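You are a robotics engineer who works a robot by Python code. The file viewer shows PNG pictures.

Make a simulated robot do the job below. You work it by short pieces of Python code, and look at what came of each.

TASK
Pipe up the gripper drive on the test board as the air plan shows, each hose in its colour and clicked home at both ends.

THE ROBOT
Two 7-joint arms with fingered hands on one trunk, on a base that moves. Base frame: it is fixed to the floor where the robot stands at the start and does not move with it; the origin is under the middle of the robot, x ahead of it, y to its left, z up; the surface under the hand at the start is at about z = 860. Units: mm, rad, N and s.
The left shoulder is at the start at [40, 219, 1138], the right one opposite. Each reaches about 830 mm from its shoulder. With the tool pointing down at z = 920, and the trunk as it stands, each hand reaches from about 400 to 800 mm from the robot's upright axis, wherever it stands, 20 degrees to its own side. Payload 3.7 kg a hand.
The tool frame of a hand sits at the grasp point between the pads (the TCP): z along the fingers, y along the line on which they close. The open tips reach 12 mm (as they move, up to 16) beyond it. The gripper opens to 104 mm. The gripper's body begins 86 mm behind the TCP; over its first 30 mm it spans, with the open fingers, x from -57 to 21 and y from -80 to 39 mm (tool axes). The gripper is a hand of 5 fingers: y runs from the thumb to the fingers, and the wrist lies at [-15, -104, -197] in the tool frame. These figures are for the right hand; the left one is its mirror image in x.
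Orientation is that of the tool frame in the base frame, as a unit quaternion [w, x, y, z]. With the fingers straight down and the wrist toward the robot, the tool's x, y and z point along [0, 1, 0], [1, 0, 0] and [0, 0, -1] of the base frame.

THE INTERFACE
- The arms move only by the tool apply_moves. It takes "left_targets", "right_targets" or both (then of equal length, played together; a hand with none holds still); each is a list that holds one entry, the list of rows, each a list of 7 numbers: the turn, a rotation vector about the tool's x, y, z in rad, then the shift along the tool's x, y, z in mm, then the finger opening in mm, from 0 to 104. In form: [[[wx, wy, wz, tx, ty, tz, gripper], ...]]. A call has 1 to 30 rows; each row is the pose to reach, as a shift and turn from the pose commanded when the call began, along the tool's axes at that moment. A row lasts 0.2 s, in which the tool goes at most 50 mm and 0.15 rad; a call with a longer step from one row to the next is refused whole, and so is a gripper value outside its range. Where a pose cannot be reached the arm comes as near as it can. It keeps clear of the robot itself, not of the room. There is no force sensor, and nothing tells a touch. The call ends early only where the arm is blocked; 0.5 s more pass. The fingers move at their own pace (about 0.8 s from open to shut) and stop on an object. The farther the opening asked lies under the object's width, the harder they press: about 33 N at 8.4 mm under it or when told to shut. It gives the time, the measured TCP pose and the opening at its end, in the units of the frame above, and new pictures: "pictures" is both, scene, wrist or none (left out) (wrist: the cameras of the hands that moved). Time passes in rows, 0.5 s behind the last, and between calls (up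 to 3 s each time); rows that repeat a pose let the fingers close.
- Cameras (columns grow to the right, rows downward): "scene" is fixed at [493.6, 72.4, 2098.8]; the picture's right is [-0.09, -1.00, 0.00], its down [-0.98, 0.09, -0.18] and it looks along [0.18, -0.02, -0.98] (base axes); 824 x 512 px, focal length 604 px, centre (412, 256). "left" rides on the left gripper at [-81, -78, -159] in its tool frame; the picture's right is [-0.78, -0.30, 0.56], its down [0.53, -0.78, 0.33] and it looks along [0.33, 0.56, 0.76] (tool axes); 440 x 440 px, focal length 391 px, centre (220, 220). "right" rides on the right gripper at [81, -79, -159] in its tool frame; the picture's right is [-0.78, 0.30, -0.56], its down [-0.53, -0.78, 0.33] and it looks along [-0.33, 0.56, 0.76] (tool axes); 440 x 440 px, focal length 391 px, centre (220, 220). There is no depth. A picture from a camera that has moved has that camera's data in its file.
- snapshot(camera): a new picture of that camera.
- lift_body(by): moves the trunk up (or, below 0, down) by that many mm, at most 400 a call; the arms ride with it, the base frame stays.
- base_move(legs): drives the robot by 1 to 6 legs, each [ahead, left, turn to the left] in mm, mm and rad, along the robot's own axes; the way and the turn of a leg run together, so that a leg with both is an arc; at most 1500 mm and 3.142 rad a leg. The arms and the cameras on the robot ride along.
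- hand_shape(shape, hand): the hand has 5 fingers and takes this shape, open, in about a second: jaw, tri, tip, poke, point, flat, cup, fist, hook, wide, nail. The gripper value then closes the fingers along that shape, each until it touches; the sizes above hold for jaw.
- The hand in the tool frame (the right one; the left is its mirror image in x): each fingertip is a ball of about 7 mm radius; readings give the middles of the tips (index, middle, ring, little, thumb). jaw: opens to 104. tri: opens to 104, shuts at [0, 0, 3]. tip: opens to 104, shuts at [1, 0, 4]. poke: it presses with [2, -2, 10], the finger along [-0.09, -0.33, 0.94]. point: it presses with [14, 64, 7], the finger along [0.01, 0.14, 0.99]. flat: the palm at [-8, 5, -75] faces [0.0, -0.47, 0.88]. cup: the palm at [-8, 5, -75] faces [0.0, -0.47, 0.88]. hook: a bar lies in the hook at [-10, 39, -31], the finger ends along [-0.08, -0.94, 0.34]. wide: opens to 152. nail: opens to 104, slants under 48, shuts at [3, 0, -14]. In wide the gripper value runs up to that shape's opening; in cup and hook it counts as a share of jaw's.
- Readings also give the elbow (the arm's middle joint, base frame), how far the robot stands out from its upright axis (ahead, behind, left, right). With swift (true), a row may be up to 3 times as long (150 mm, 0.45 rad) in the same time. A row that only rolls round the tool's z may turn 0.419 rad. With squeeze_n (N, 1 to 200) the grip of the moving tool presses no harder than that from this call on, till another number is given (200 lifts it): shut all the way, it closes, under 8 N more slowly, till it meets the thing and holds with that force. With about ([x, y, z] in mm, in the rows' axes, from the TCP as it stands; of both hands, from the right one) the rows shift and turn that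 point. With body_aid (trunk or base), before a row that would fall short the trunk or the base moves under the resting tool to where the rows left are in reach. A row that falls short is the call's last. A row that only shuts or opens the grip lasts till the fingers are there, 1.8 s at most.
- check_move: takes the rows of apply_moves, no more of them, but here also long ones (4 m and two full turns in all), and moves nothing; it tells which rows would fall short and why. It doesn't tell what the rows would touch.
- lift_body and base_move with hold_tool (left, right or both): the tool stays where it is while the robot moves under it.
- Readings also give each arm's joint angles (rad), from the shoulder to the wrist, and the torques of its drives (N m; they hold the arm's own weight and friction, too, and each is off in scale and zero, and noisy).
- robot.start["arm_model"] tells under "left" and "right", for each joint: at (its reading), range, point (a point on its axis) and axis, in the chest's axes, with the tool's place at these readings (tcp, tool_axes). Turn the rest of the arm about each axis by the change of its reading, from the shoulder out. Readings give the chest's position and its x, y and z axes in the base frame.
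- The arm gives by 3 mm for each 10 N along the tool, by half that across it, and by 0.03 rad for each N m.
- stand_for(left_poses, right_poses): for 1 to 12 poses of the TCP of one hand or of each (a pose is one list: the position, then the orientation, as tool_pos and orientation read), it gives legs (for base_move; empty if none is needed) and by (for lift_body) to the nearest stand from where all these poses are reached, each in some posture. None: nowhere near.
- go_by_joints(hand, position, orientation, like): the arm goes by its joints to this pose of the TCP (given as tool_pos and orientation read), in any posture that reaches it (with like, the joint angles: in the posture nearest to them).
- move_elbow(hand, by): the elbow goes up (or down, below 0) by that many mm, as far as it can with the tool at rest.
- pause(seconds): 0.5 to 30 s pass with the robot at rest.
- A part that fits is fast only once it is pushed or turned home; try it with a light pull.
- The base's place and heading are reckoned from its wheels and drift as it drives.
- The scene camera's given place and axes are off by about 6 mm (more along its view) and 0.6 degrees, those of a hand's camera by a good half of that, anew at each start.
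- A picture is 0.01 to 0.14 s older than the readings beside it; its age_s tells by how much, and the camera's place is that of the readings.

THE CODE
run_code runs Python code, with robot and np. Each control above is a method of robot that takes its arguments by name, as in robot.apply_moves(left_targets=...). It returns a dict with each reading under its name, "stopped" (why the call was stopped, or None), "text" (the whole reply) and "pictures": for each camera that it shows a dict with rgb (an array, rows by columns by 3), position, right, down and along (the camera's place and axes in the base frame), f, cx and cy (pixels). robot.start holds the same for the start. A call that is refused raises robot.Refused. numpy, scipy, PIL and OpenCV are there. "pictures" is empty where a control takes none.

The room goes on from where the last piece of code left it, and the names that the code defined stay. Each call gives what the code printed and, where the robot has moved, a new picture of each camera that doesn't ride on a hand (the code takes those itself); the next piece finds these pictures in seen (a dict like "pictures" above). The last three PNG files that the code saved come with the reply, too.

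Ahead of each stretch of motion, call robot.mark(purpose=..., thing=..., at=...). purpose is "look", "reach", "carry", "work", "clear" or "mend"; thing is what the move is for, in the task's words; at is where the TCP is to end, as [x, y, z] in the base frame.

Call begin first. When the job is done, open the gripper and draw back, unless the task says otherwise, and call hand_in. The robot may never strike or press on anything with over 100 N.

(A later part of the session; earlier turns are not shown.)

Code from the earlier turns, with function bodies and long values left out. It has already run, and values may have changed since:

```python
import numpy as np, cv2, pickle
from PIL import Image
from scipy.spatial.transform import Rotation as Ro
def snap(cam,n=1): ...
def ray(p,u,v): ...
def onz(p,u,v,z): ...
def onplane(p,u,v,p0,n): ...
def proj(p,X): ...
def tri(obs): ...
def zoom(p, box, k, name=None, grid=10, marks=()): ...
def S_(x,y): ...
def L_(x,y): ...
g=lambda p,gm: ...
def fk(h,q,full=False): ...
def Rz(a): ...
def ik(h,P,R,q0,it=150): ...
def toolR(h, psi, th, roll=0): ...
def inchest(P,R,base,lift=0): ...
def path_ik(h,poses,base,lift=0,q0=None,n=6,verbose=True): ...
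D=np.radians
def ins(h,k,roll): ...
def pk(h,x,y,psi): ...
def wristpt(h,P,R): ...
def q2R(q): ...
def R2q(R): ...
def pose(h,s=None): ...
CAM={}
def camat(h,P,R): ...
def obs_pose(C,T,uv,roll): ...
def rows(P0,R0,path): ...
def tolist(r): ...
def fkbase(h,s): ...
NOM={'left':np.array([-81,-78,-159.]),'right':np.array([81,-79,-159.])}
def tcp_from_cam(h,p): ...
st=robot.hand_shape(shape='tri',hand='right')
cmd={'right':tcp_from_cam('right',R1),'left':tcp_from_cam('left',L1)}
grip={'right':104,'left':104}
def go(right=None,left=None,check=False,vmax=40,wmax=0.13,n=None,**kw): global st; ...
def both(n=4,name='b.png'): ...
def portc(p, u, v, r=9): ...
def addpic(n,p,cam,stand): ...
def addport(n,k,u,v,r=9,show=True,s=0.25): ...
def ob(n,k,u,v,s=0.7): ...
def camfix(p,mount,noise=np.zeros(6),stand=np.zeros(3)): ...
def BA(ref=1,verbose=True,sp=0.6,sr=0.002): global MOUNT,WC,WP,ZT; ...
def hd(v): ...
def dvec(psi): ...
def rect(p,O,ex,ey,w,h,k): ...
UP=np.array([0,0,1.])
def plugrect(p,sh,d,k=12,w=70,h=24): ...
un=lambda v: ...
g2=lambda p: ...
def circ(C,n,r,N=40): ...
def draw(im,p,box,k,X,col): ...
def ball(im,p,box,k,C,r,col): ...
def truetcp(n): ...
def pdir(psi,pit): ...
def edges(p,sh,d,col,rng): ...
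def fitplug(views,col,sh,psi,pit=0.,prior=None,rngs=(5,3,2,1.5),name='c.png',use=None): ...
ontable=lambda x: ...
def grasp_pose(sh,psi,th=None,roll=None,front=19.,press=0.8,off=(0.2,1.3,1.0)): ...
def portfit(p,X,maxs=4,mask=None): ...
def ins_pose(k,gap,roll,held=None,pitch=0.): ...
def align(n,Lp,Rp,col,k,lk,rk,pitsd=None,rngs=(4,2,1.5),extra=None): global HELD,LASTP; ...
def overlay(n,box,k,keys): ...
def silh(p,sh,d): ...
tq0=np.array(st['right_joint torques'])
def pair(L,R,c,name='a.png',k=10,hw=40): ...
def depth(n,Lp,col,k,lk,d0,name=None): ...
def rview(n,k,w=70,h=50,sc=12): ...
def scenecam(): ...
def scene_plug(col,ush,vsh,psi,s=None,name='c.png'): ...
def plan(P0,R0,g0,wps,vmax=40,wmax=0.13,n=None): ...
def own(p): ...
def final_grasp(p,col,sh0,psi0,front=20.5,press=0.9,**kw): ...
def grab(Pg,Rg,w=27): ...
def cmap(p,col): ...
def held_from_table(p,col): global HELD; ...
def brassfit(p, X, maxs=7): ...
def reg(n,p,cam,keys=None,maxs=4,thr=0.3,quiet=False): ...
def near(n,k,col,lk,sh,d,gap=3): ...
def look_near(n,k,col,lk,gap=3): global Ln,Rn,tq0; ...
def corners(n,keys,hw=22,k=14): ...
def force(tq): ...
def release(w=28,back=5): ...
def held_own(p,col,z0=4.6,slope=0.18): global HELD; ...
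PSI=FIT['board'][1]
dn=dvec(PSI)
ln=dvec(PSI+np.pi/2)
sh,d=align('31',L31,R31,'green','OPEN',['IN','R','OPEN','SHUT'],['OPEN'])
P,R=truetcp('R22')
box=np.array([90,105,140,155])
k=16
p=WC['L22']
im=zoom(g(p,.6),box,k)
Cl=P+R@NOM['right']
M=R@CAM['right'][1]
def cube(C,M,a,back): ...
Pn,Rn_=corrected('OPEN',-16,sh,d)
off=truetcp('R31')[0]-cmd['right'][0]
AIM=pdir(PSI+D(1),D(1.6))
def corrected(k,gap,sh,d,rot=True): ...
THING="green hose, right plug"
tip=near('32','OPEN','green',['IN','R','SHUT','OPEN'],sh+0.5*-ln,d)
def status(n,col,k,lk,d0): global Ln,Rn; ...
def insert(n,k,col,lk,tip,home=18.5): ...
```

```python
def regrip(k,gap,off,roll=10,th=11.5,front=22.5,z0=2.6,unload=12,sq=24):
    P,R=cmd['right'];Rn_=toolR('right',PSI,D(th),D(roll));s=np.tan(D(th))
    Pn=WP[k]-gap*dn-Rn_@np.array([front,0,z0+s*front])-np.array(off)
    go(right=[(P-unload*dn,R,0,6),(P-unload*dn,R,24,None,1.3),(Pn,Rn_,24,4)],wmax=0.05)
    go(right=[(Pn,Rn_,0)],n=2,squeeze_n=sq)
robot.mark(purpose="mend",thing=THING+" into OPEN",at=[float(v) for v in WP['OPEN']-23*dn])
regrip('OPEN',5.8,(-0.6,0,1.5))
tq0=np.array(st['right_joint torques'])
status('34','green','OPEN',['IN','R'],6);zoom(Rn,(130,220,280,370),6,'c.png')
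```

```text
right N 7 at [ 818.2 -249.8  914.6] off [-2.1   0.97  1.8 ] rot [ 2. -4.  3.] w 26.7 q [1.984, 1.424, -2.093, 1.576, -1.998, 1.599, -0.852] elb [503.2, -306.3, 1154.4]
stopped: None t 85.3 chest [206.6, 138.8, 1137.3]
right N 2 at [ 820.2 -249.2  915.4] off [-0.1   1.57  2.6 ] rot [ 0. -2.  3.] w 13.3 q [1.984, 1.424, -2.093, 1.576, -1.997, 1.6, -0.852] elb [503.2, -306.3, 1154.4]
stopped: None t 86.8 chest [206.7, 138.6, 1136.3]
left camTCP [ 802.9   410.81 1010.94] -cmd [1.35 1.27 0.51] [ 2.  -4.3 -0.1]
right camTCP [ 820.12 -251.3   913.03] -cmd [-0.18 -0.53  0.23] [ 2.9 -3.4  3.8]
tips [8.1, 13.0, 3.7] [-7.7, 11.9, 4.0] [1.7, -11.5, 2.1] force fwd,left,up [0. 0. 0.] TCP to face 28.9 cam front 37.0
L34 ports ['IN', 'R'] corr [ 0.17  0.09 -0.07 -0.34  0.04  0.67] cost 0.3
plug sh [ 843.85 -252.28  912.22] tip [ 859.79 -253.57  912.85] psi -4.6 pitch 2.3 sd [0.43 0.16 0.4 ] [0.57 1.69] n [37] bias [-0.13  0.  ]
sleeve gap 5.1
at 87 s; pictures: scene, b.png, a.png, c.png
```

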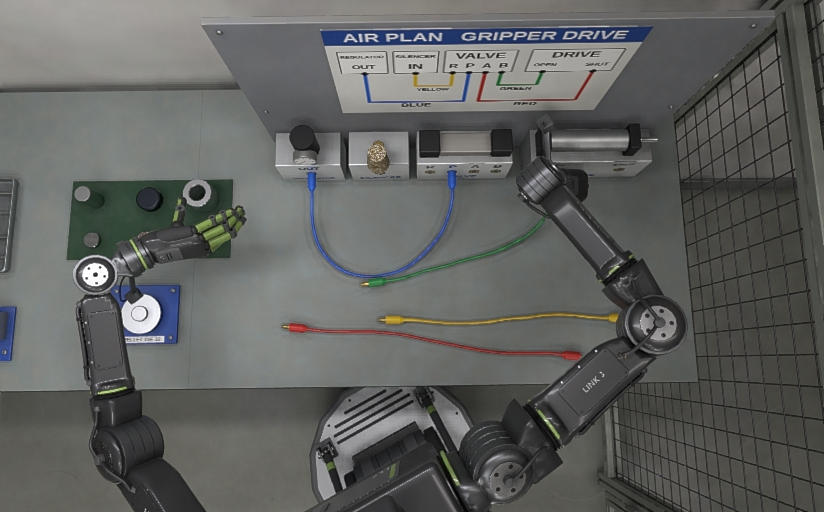

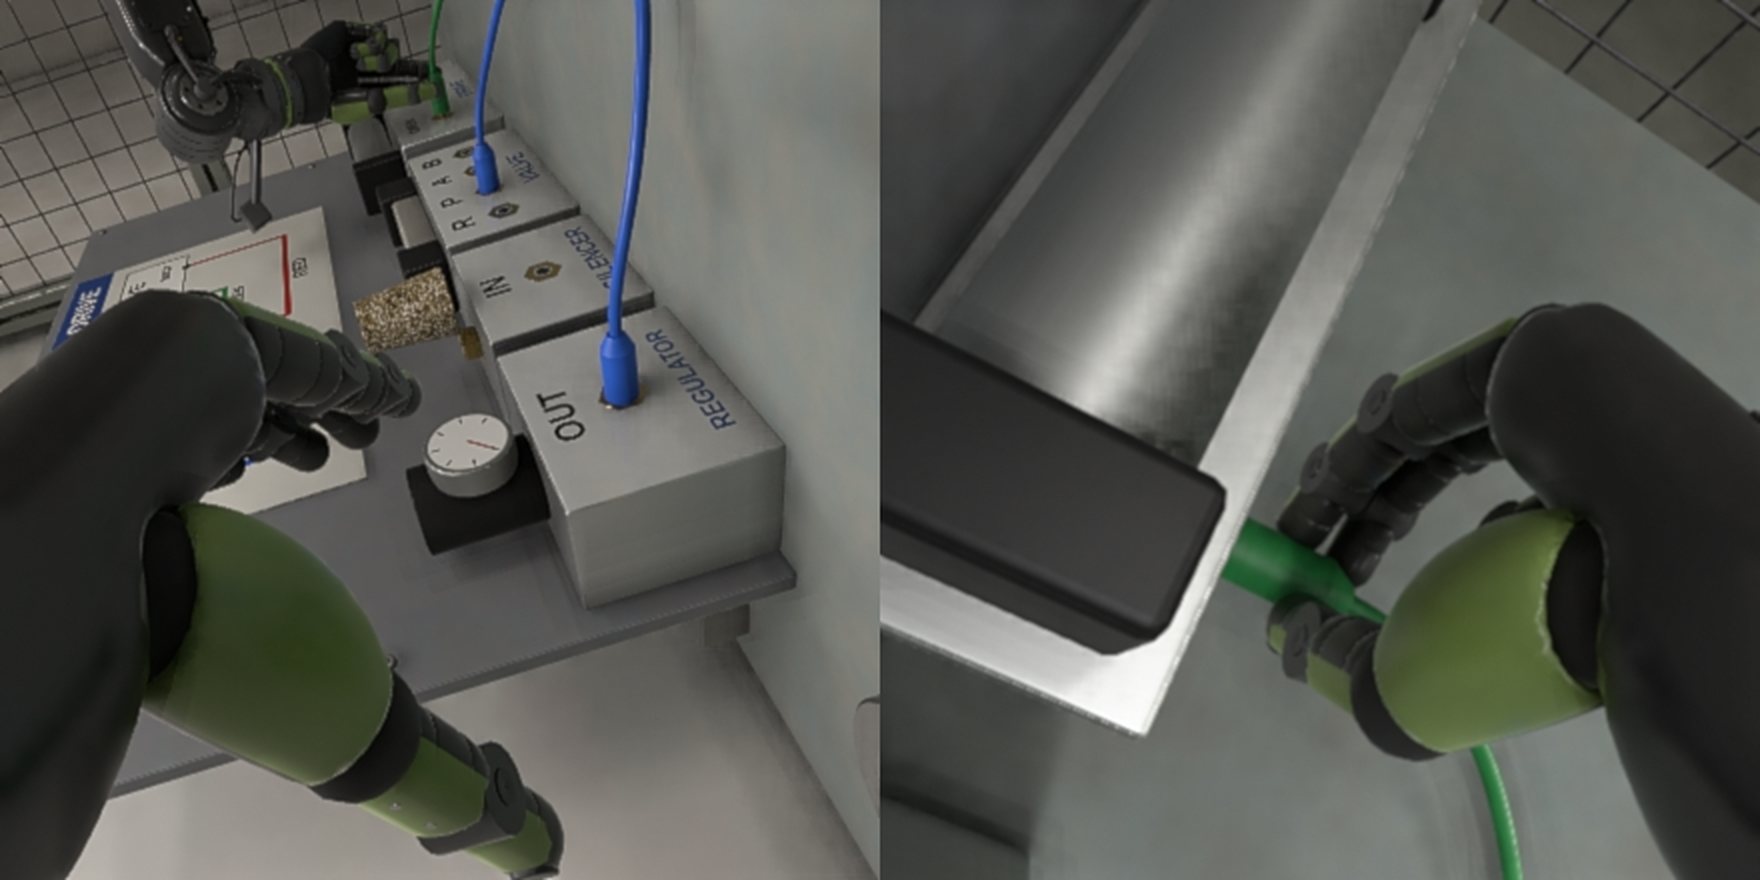

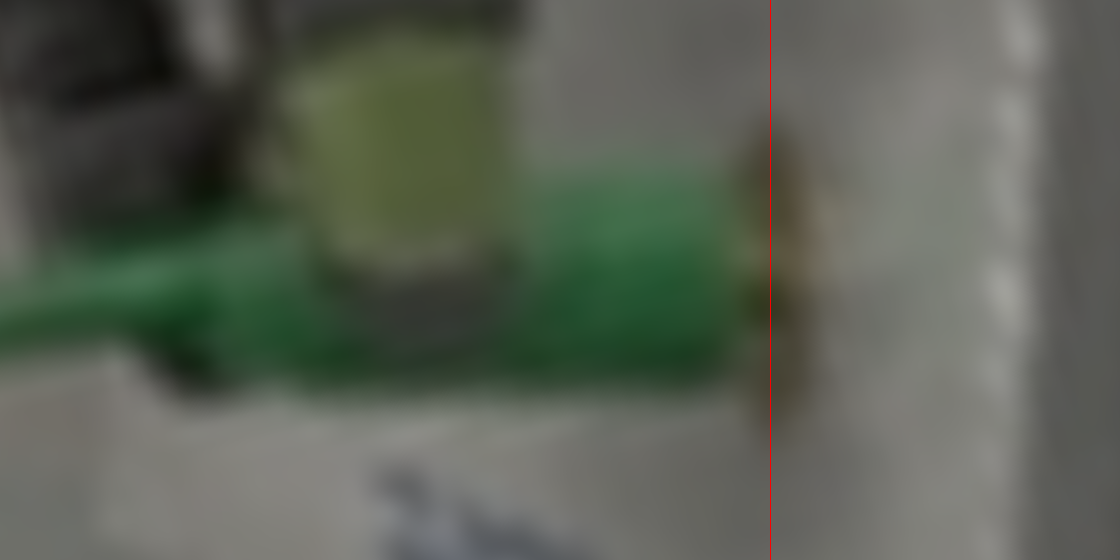

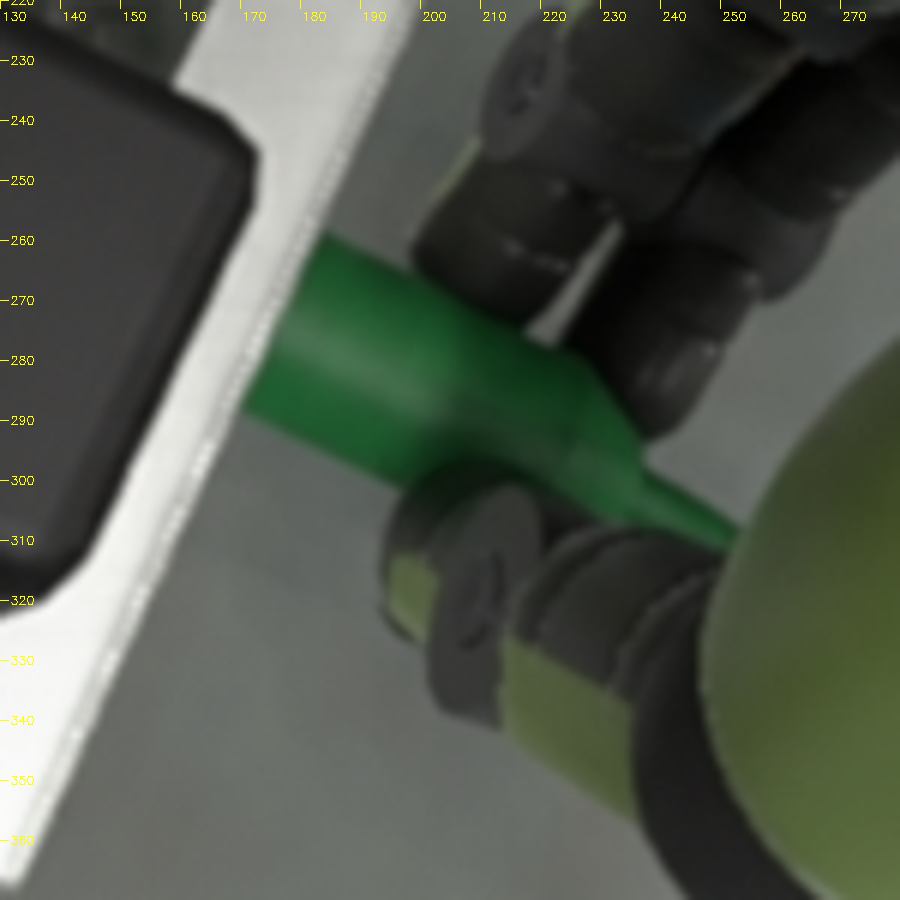

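```python
robot.mark(purpose="work",thing=THING+" into OPEN",at=[float(v) for v in WP['OPEN']-22*dn])
P,R=cmd['right']
go(right=[(P+16*dn-1.2*UP,R,0,3)])
status('35','green','OPEN',['IN','R'],2)
```

```text
right N 7 at [ 823.7 -251.9  914.5] off [-12.54   0.16   2.9 ] rot [ 1. 17. -9.] w 13.4 q [1.96, 1.382, -2.094, 1.504, -1.969, 1.588, -0.873] elb [518.5, -301.7, 1157.2]
stopped: None t 88.3 chest [201.2, 139.8, 1137.6]
left camTCP [ 799.35  410.63 1013.23] -cmd [-2.2   1.09  2.81] [ 0.1 -8.3 -1.5]
right camTCP [ 823.04 -253.52  914.22] -cmd [-13.21  -1.46   2.61] [-0.6 14.2 -6.6]
tips [8.6, 12.6, 3.3] [-7.7, 11.9, 4.0] [-2.1, -10.8, 1.7] force fwd,left,up [24.7  0.6 -3.2] TCP to face 25.5 cam front 44.7
L35 ports ['IN', 'R'] corr [ 0.27  0.13 -0.31  0.58  0.22  1.08] cost 0.4
plug sh [ 844.39 -252.32  912.22] tip [ 860.33 -253.61  912.88] psi -4.6 pitch 2.4 sd [0.45 0.16 0.35] [0.57 1.63] n [32] bias [-0.14  0.  ]
sleeve gap 4.5
at 88 s; pictures: scene, b.png, a.png
```

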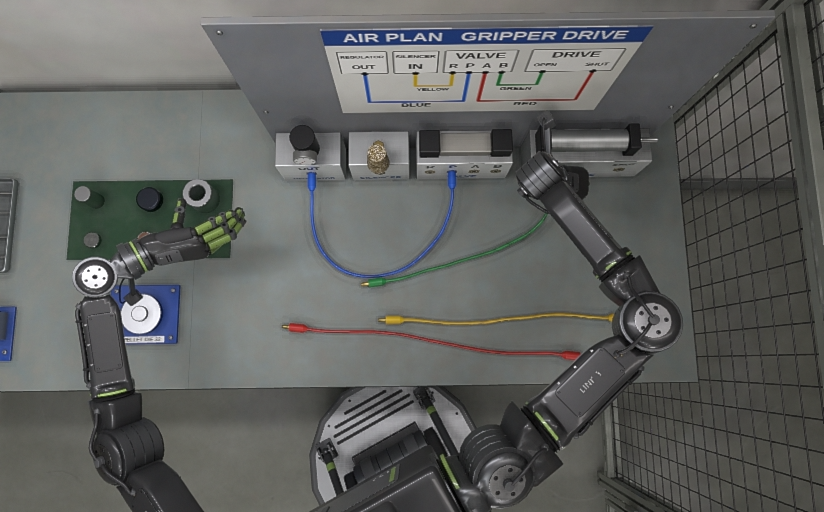

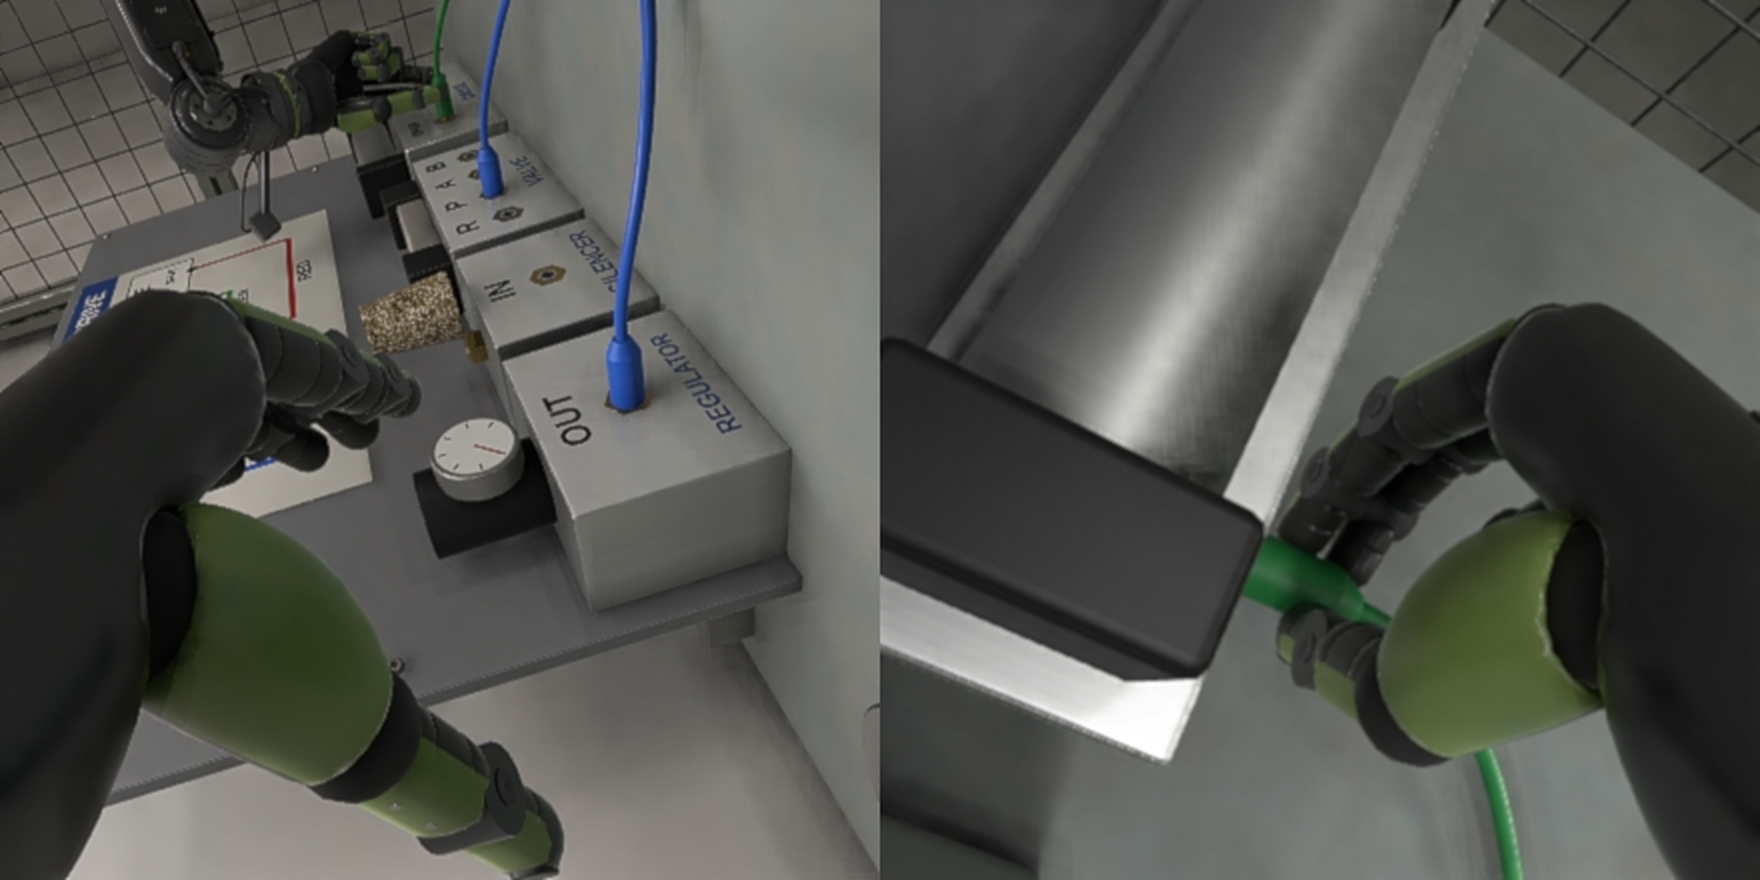

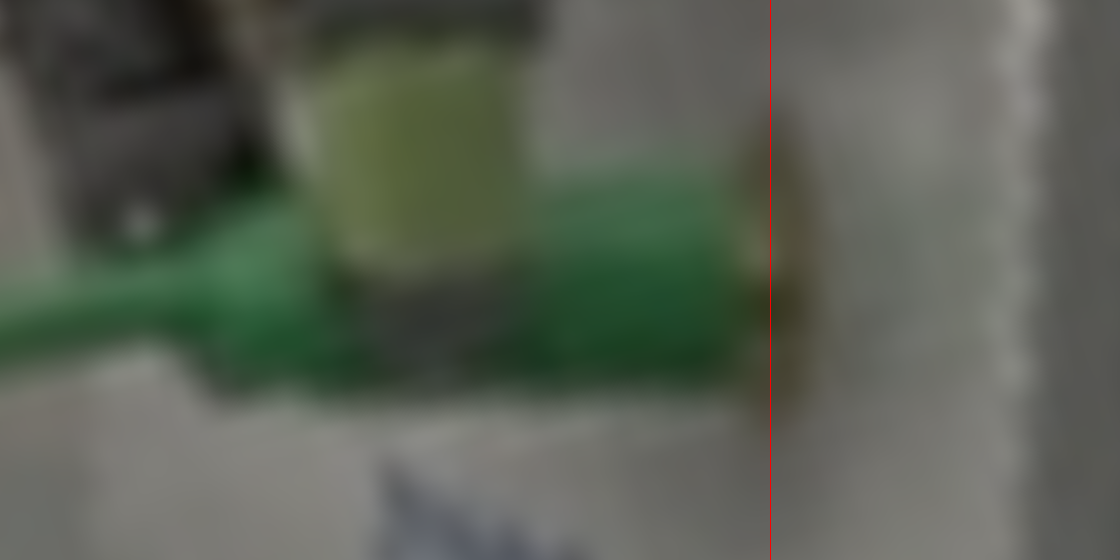

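```python
P,R=cmd['right']
go(right=[(P+0.5*dn+1.2*UP,R,0,None,1.5),(P+5.5*dn+1.2*UP,R,0,1.7)],squeeze_n=33)
status('36','green','OPEN',['IN','R'],3)
```

```text
right N 6 at [ 829.7 -254.2  916.2] off [-12.03  -1.7    3.4 ] rot [ -1.  16. -14.] w 11.6 q [1.953, 1.361, -2.091, 1.47, -1.962, 1.583, -0.881] elb [521.0, -296.9, 1160.7]
stopped: None t 89.7 chest [202.2, 138.2, 1137.7]
left camTCP [ 799.62  410.39 1013.23] -cmd [-1.93  0.85  2.8 ] [ 0.6 -8.  -1. ]
right camTCP [ 831.31 -255.34  916.16] -cmd [-10.42  -2.84   3.36] [ -2.6  13.4 -12.9]
tips [9.3, 10.0, 2.9] [-4.6, 11.3, 2.2] [-8.0, -11.6, 0.5] force fwd,left,up [23.7  4.  -4.9] TCP to face 18.2 cam front 52.0
L36 ports ['IN', 'R'] corr [ 0.19  0.06 -0.27  0.49  0.21  0.94] cost 0.4
plug sh [ 844.94 -252.37  913.11] tip [ 860.87 -253.66  913.88] psi -4.6 pitch 2.8 sd [0.4  0.16 0.42] [0.57 1.71] n [36] bias [0.03 0.  ]
sleeve gap 4.0
at 90 s; pictures: scene, b.png, a.png
```

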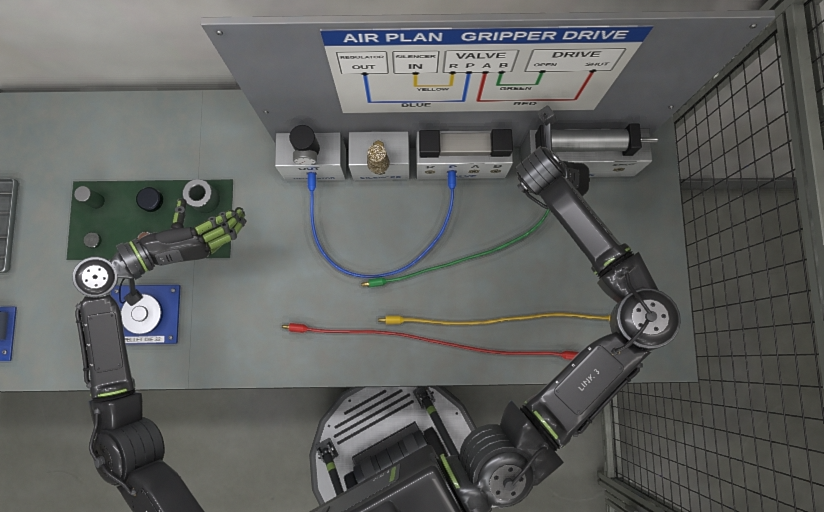

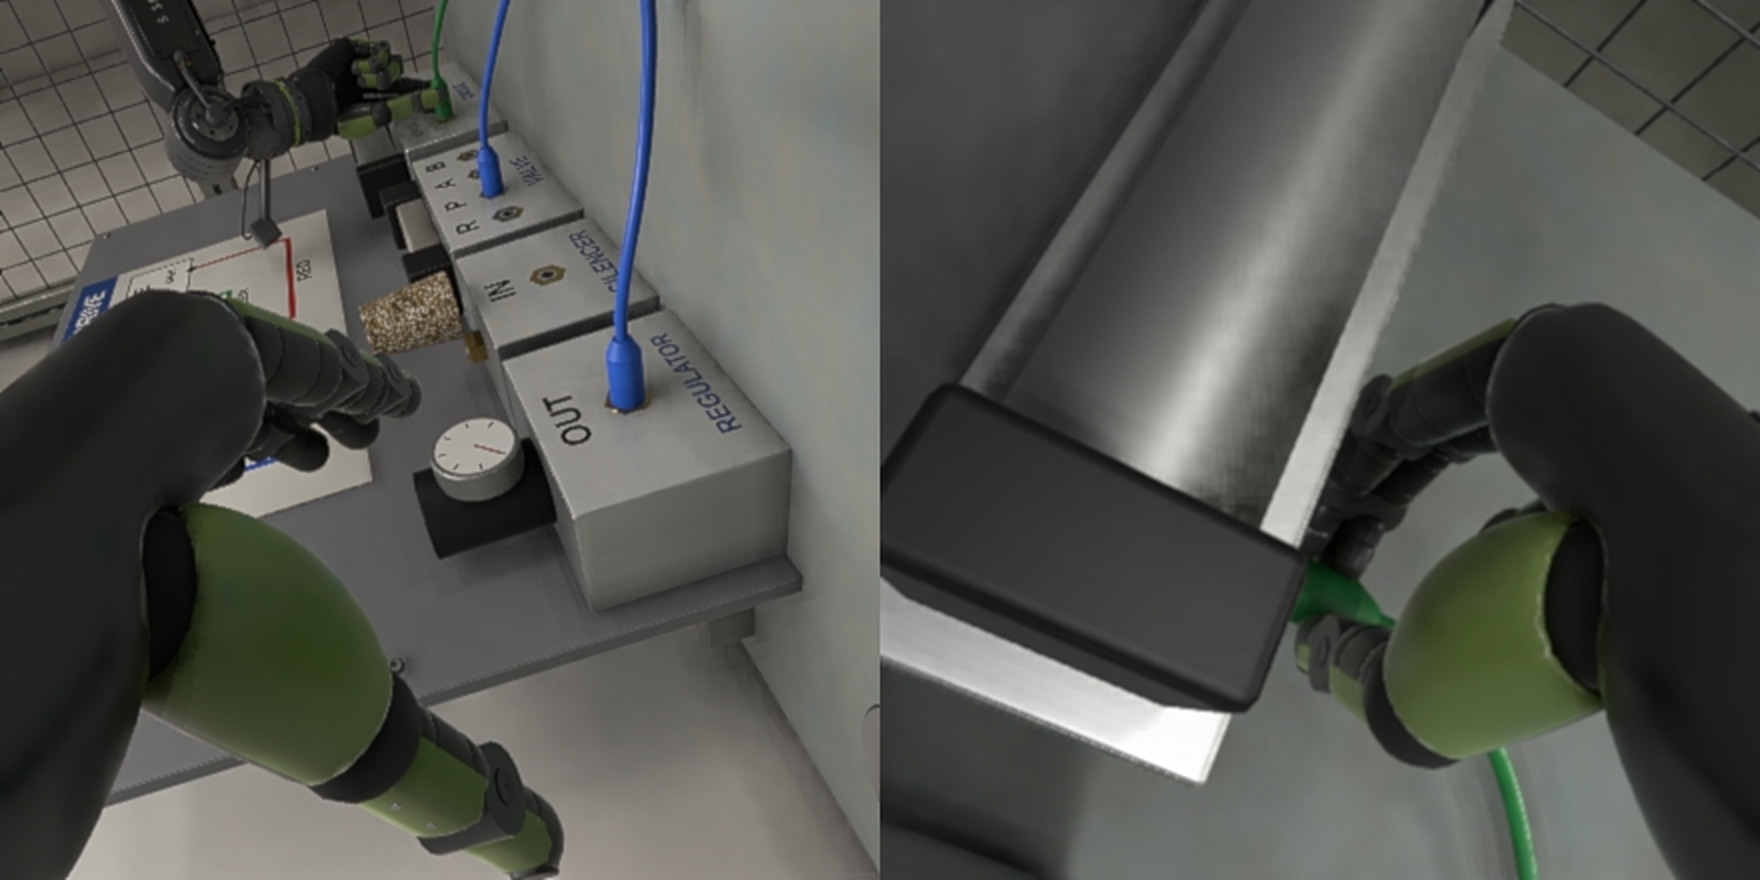

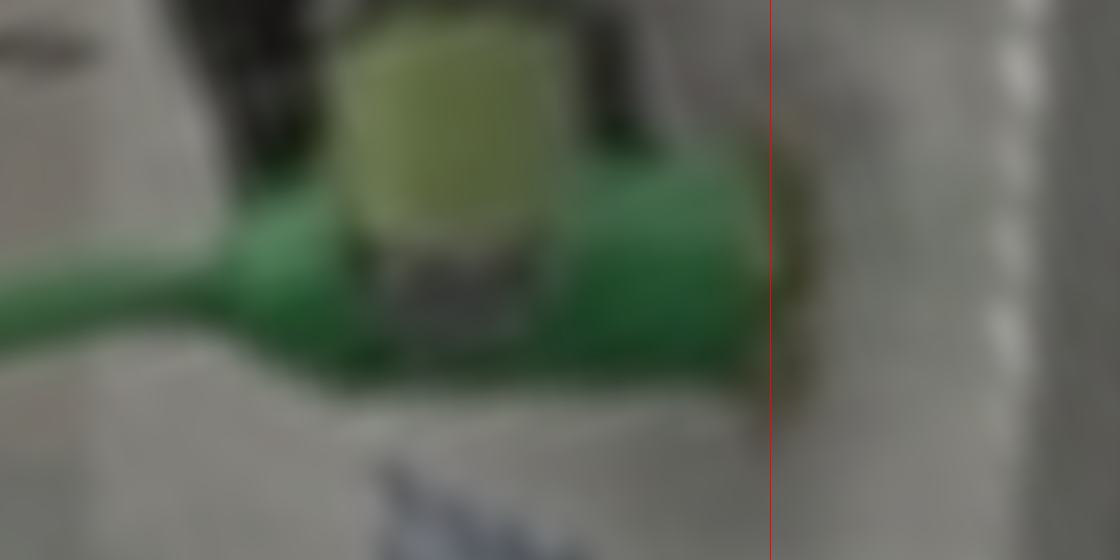

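```python
def push_pose(k,gap,behind=39,th=55,roll=0,off=(-0.5,0,1.5)):
    R=toolR('right',PSI,D(th),D(roll));return WP[k]-(gap+behind)*dn-R@np.array([0.5,0,3.5])-np.array(off),R
Pp,Rp=push_pose('OPEN',4);P,R=cmd['right']
Pw=Pp-8*dn+28*UP
wp=[(P-17*dn,R,26,6),(P-24*dn+16*UP,R,30,12),(Pw,Rp,60)]
go(right=wp+[(Pp,Rp,24),(Pp+22*dn,Rp,3)],check=True)
path_ik('right',[(Pw,Rp),(Pp+22*dn,Rp)],(205,140,.407),0,q0=st['right_joint angles']);
```

```text
14 every row is in reach
right fingertips at the last pose, as now bent (base frame): [[831.0, -261.0, 919.0], [823.0, -261.0, 908.0], [758.0, -240.0, 930.0], [747.0, -238.0, 923.0], [822.0, -238.0, 906.0]]
right [ 795. -248.  940.] err 0 0.00 q [ 0.84  1.65 -1.23  2.13 -2.8   1.56 -0.  ] elb [ 455. -338. 1146.] wr [ 634. -131. 1041.]
right [ 825. -251.  912.] err 1 0.01 q [ 0.69  1.55 -1.11  1.98 -2.84  1.51 -0.01] elb [ 475. -328. 1124.] wr [ 664. -133. 1013.]
at 90 s; pictures: scene
```

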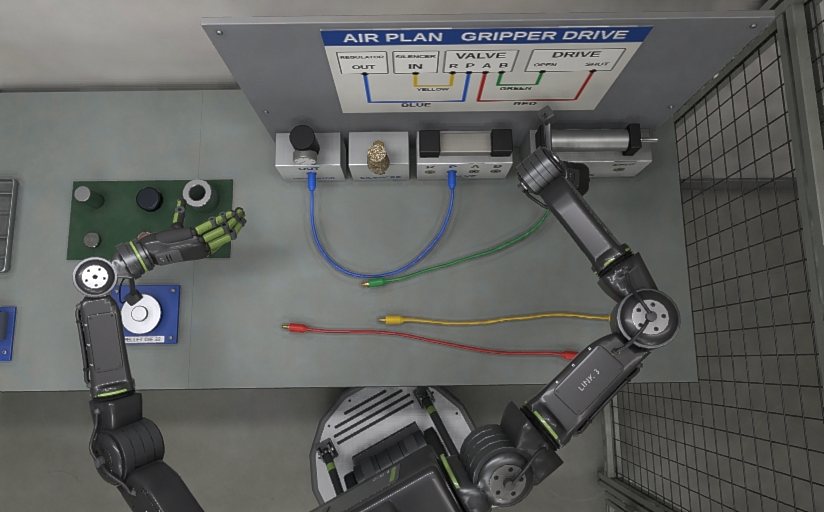

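```python
print(cmd, grip)
L,R=both()
```

```text
{'right': (array([ 841.73, -252.5 ,  912.8 ]), array([[ 0.97, -0.08,  0.21],
       [-0.11, -0.98,  0.15],
       [ 0.2 , -0.17, -0.97]])), 'left': (array([ 801.55,  409.54, 1010.43]), array([[ 0.41, -0.37,  0.83],
       [-0.11, -0.93, -0.36],
       [ 0.9 ,  0.06, -0.42]]))} {'right': 0.0, 'left': 104.0}
left camTCP [ 799.62  410.39 1013.23] -cmd [-1.93  0.85  2.8 ] [ 0.6 -8.  -1. ]
right camTCP [ 831.31 -255.34  916.16] -cmd [-10.42  -2.84   3.36] [ -2.6  13.4 -12.9]
at 90 s; pictures: b.png
```

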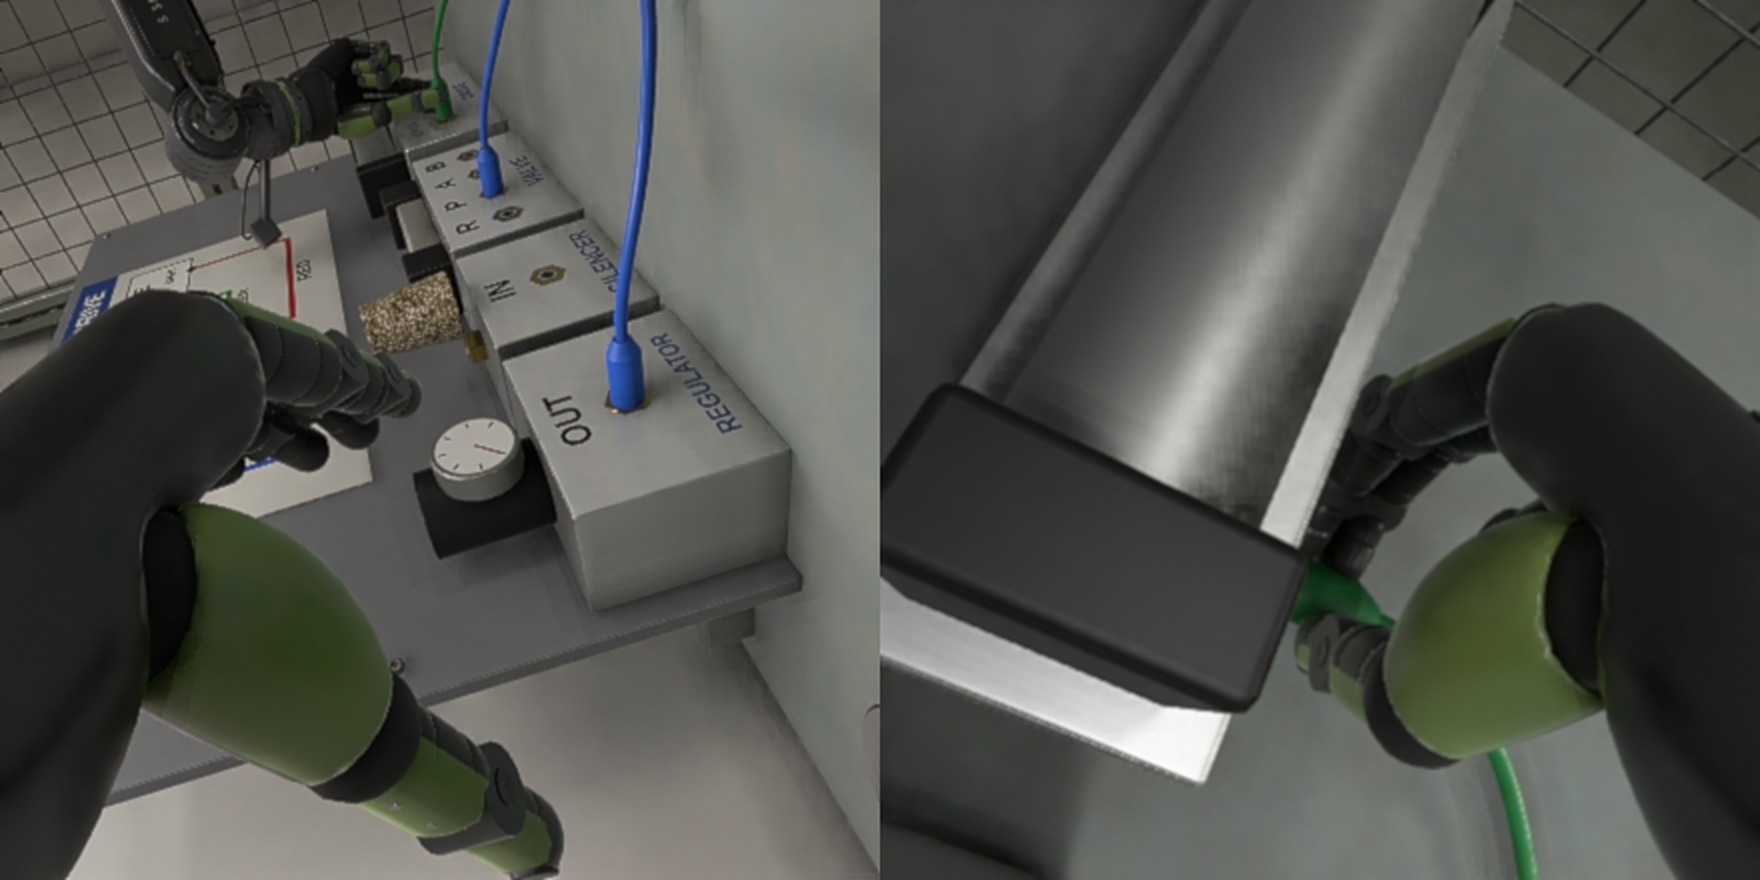

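```python
P,R=cmd['right']
robot.mark(purpose="mend",thing="green hose plug at OPEN",at=[float(v) for v in Pp])
go(right=[(P-13*dn,R,0,6),(P-15*dn,R,26,None,1.3),(P-24*dn+16*UP,R,30,12),(Pw,Rp,60)])
st=robot.hand_shape(shape='tip',hand='right');grip['right']=104.
print(st['right_fingertips'],st['right_width'])
L,R=both()
```

```text
right N 13 at [ 794.7 -247.9  940.9] off [-0.74  0.43  1.01] rot [-3. -1.  4.] w 58.6 q [1.833, 1.66, -2.162, 2.142, -2.847, 1.599, -0.087] elb [446.7, -336.8, 1125.9]
stopped: None t 92.7 chest [207.2, 137.8, 1137.7]
[[1.5, 58.2, 2.2], [-9.2, -4.1, -45.1], [-24.8, -6.4, -55.8], [-37.2, -8.6, -62.7], [0.4, -58.8, 1.8]] 97.4
left camTCP [ 804.06  410.36 1011.36] -cmd [2.51 0.82 0.93] [ 3.  -4.  -1.8]
right camTCP [ 795.76 -248.66  941.69] -cmd [ 0.32 -0.33  1.79] [-3.9 -1.3  5.7]
at 95 s; pictures: scene, b.png
```

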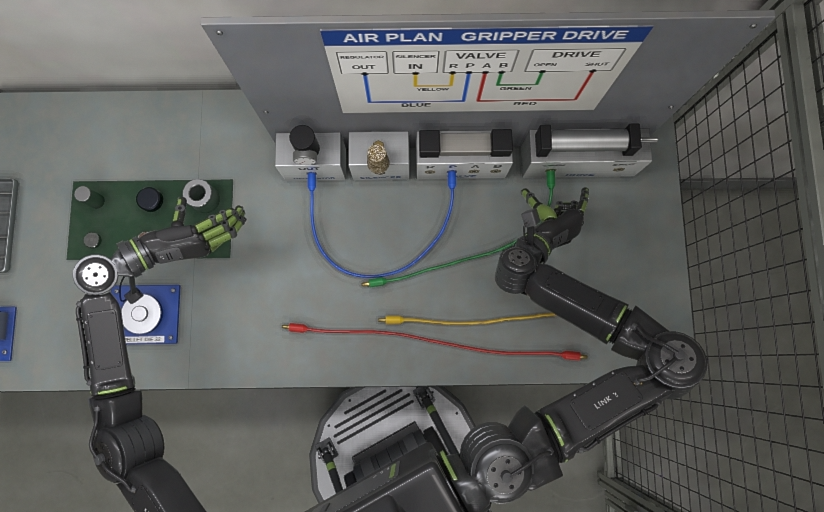

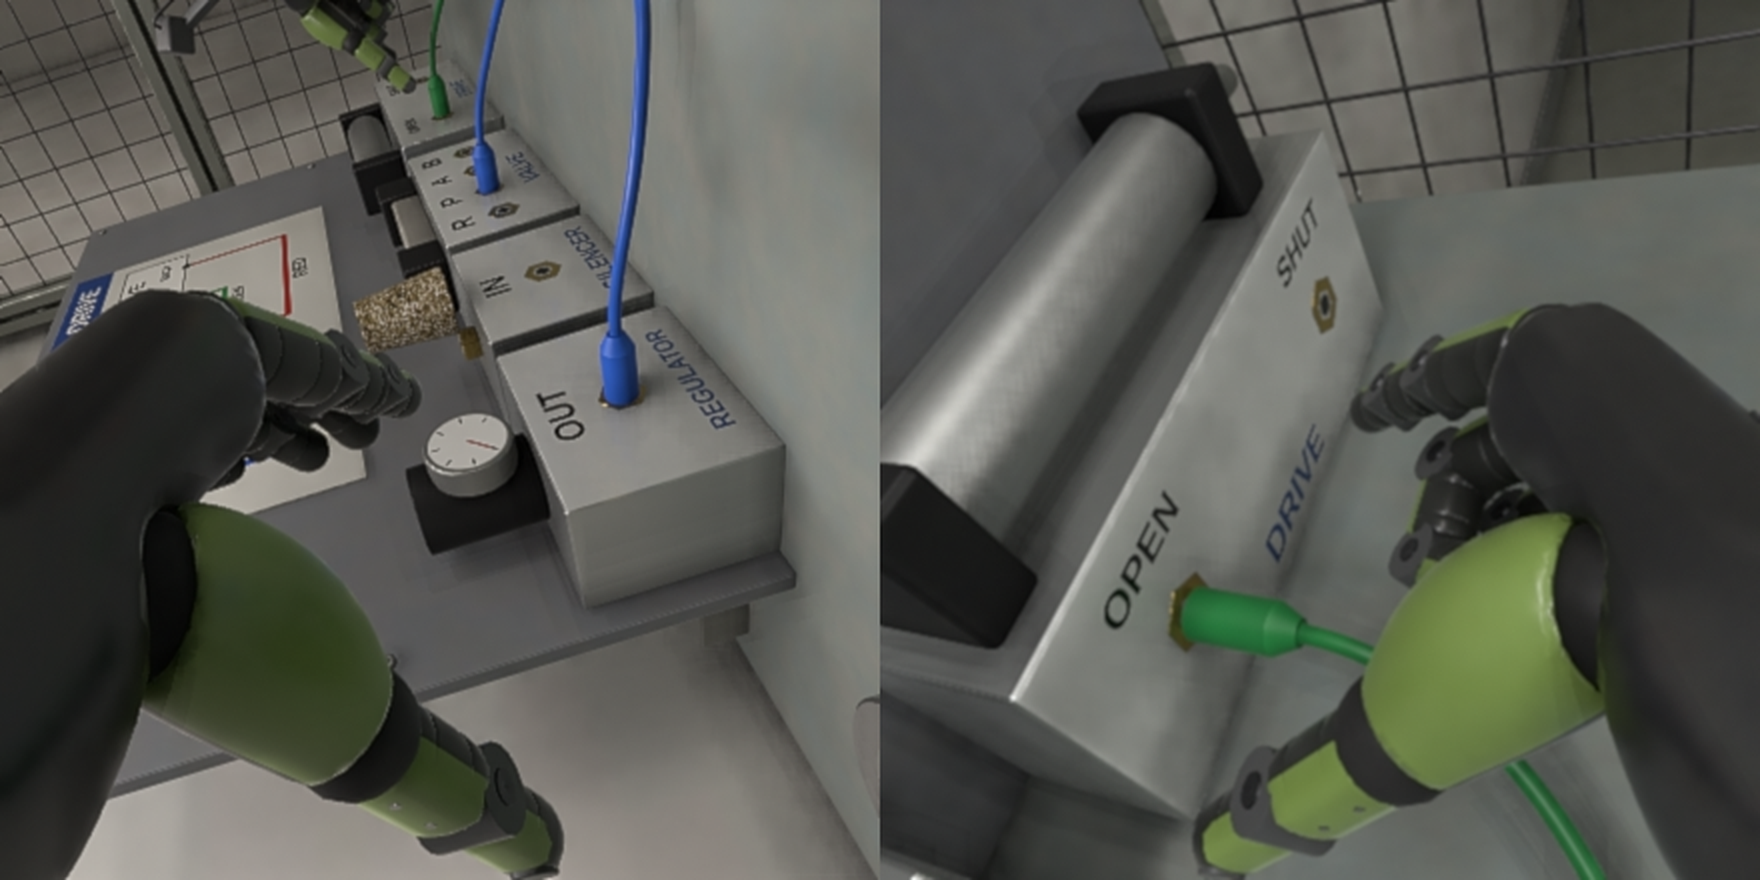

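```python
l=reg('Lg10',L,'left',['IN','R','SHUT'],maxs=3);r=reg('Rg10',R,'right',['SHUT'],maxs=6,thr=0.35)
sh,psi,pit=fitplug([r,l],'green',WP['OPEN']-4*dn,PSI,0.,rngs=(5,3,2,1.5))
v=sh-WP['OPEN'];print('gap',-v@dn,'left',v@ln,'up',v[2],np.degrees(psi-PSI),np.degrees(pit))
Image.fromarray(np.hstack([overlay('Rg10',[120,260,240,360],7,['OPEN'])])).save('a.png')
Image.fromarray(rview('Rg10','OPEN',w=80,h=40,sc=14)).save('d.png')
```

```text
Lg10 IN [271.37 135.55] q 0.05 shift [-0.24 -0.16] 
  Lg10 R [251.92 105.13] q 0.09 shift [-0.04 -0.45] 
  Lg10 SHUT [207.38  41.36] q 0.63 shift [-2.59  0.21] 
Lg10 ports ['IN', 'R'] corr [ 0.07 -0.   -0.15 -0.22  0.17  0.7 ] cost 0.5
  Rg10 SHUT [222.43 152.53] q 0.03 shift [-0.28  0.59] 
Rg10 ports ['SHUT'] corr [-0.16 -0.23  0.18 -0.43  0.05 -0.32] cost 0.1
plug sh [ 846.39 -252.3   912.09] tip [ 862.32 -253.66  912.64] psi -4.9 pitch 2.0 sd [0.19 0.17 0.31] [0.53 1.04] n [46, 46] bias [-0.09  0.   -0.47  0.  ]
gap 2.550985351130451 left 0.18520117728127003 up 0.2899278533429879 -0.25973381700334736 1.988983565986852
at 95 s; pictures: c.png, a.png, d.png
```

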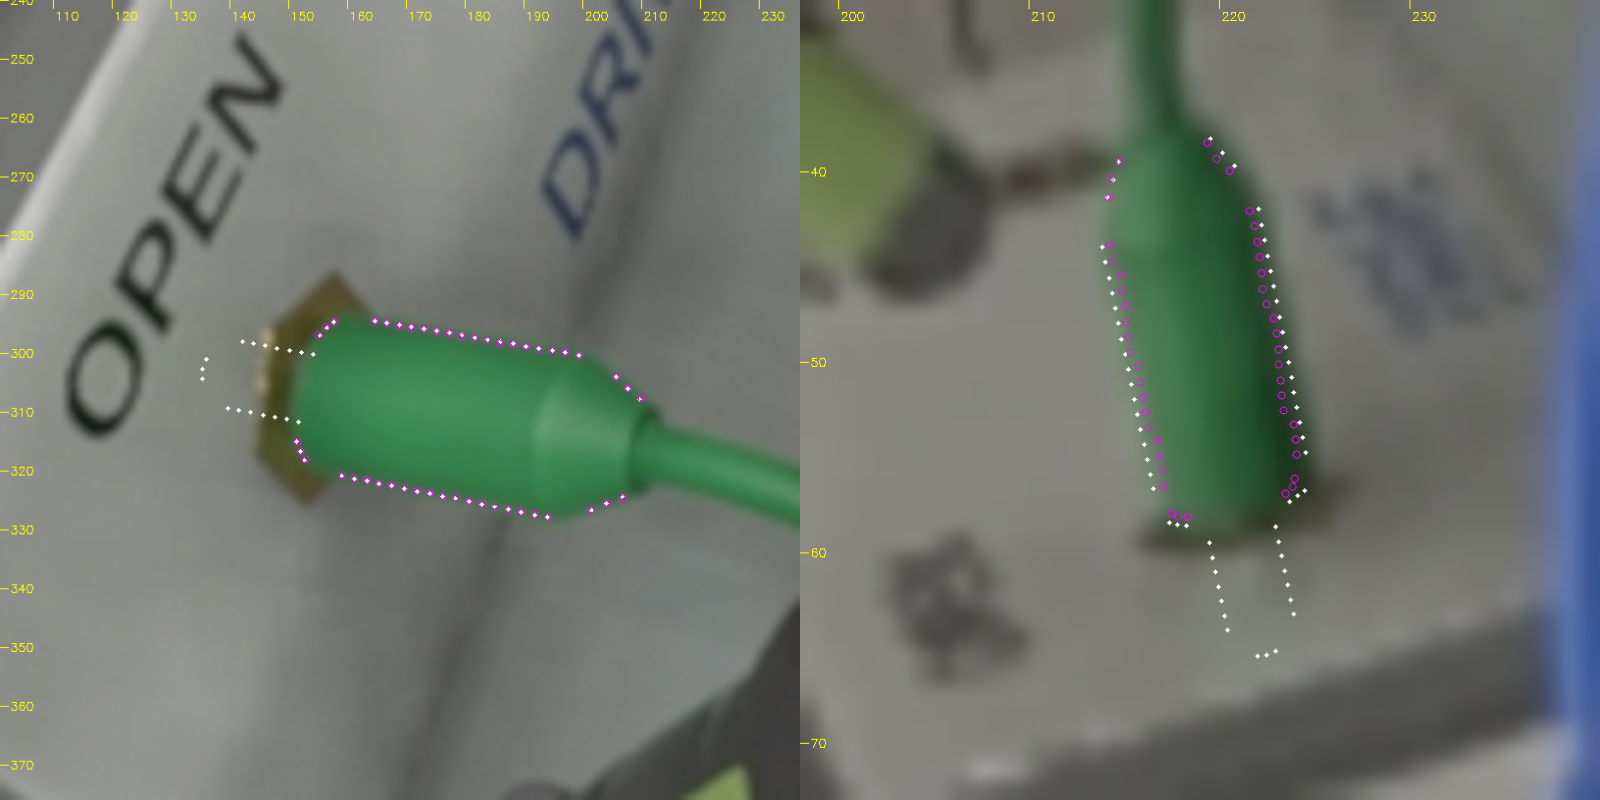

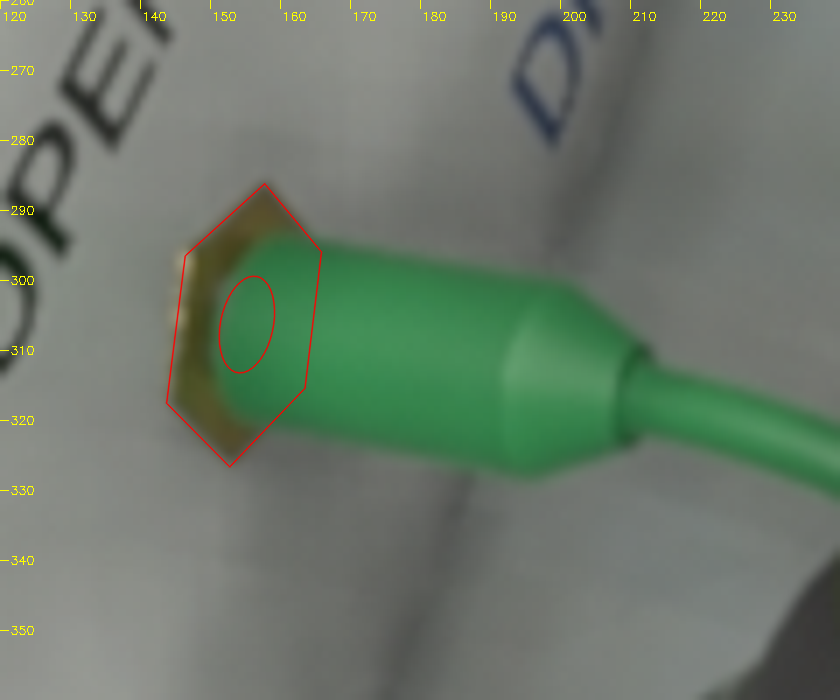

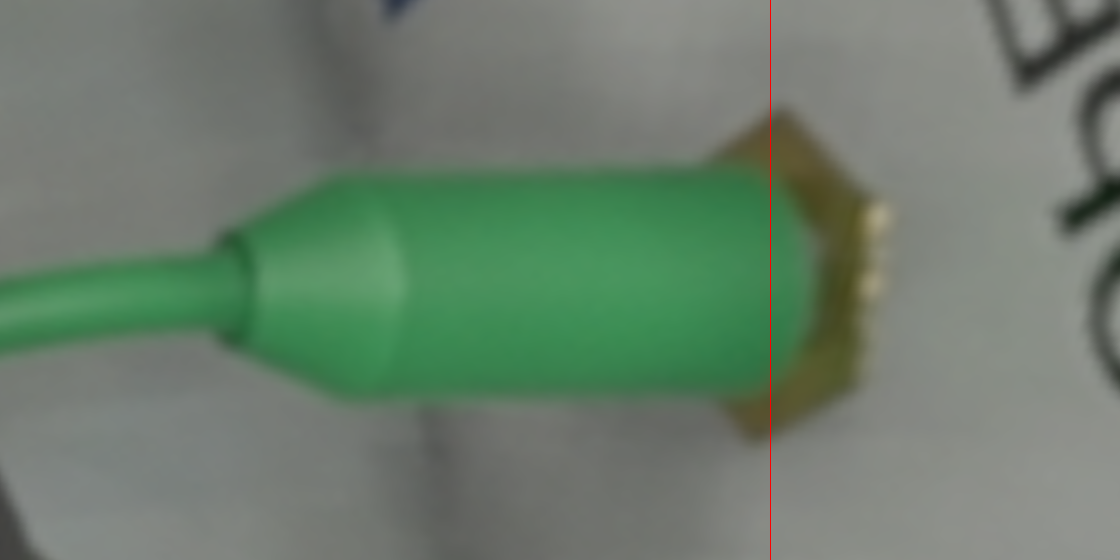

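```python
Pp,Rp=push_pose('OPEN',2.5,behind=41)
robot.mark(purpose="reach",thing="green hose plug at OPEN",at=[float(v) for v in Pp])
go(right=[(Pp-2*dn+14*UP,Rp,40,12,3),(Pp,Rp,22,7)])
L,R=both();print(st['right_fingertips'])
def tipsrel(p,k):
    c,P,Rr=own(p);T=np.array(st['right_fingertips'])[[0,4]]@Rr.T+P-WP[k]
    print('tips (gap,left,up)',np.c_[-T@dn,T@ln,T[:,2]].round(1).tolist());return c,P,Rr
c,P,Rr=tipsrel(R,'OPEN')
r=reg('Rg11',R,'right',['SHUT'],maxs=6,thr=0.35)
sh,psi,pit=fitplug([c],'green',sh,PSI,0.,prior=lambda x:[((x[:3]-WP['OPEN'])@ln)/.6,(x[2]-WP['OPEN'][2])/.6,((WP['OPEN']-x[:3])@dn-2.5)/.6],rngs=(4,2,1.5))
v=sh-WP['OPEN'];print('gap',-v@dn,'left',v@ln,'up',v[2],np.degrees(psi-PSI),np.degrees(pit))
```

```text
right N 7 at [ 802.3 -248.2  912.6] off [-0.61  0.73  0.71] rot [-3.  1.  4.] w 26.4 q [1.77, 1.604, -2.206, 2.077, -2.869, 1.548, 0.012] elb [459.9, -334.7, 1126.3]
stopped: None t 96.6 chest [207.2, 137.8, 1137.7]
left camTCP [ 804.06  410.46 1011.36] -cmd [2.51 0.92 0.93] [ 3.  -4.  -1.8]
right camTCP [ 803.58 -250.47  913.71] -cmd [ 0.67 -1.53  1.81] [-3.9 -1.5  5.6]
[[1.2, 7.2, 0.2], [-8.7, -5.0, -48.0], [-24.8, -6.4, -55.8], [-36.3, -7.8, -63.1], [1.2, -16.7, 0.9]]
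tips (gap,left,up) [[45.2, -7.5, 2.3], [44.8, 16.4, 1.8]]
  Rg11 SHUT [220.8  124.58] q 0.03 shift [ 0.38 -0.09] 
Rg11 ports ['SHUT'] corr [ 0.18  0.07  0.03  0.03 -0.16  0.25] cost 0.0
plug sh [ 846.28 -251.98  910.62] tip [ 862.2  -253.46  911.1 ] psi -5.3 pitch 1.7 sd [0.62 0.5  0.93] [1.38 2.92] n [46] bias [-0.  0.]
gap 2.6884653019039084 left 0.4968266780667575 up -1.1746948942811741 -0.7109218628873312 1.7175895530744851
at 97 s; pictures: scene, b.png, c.png
```

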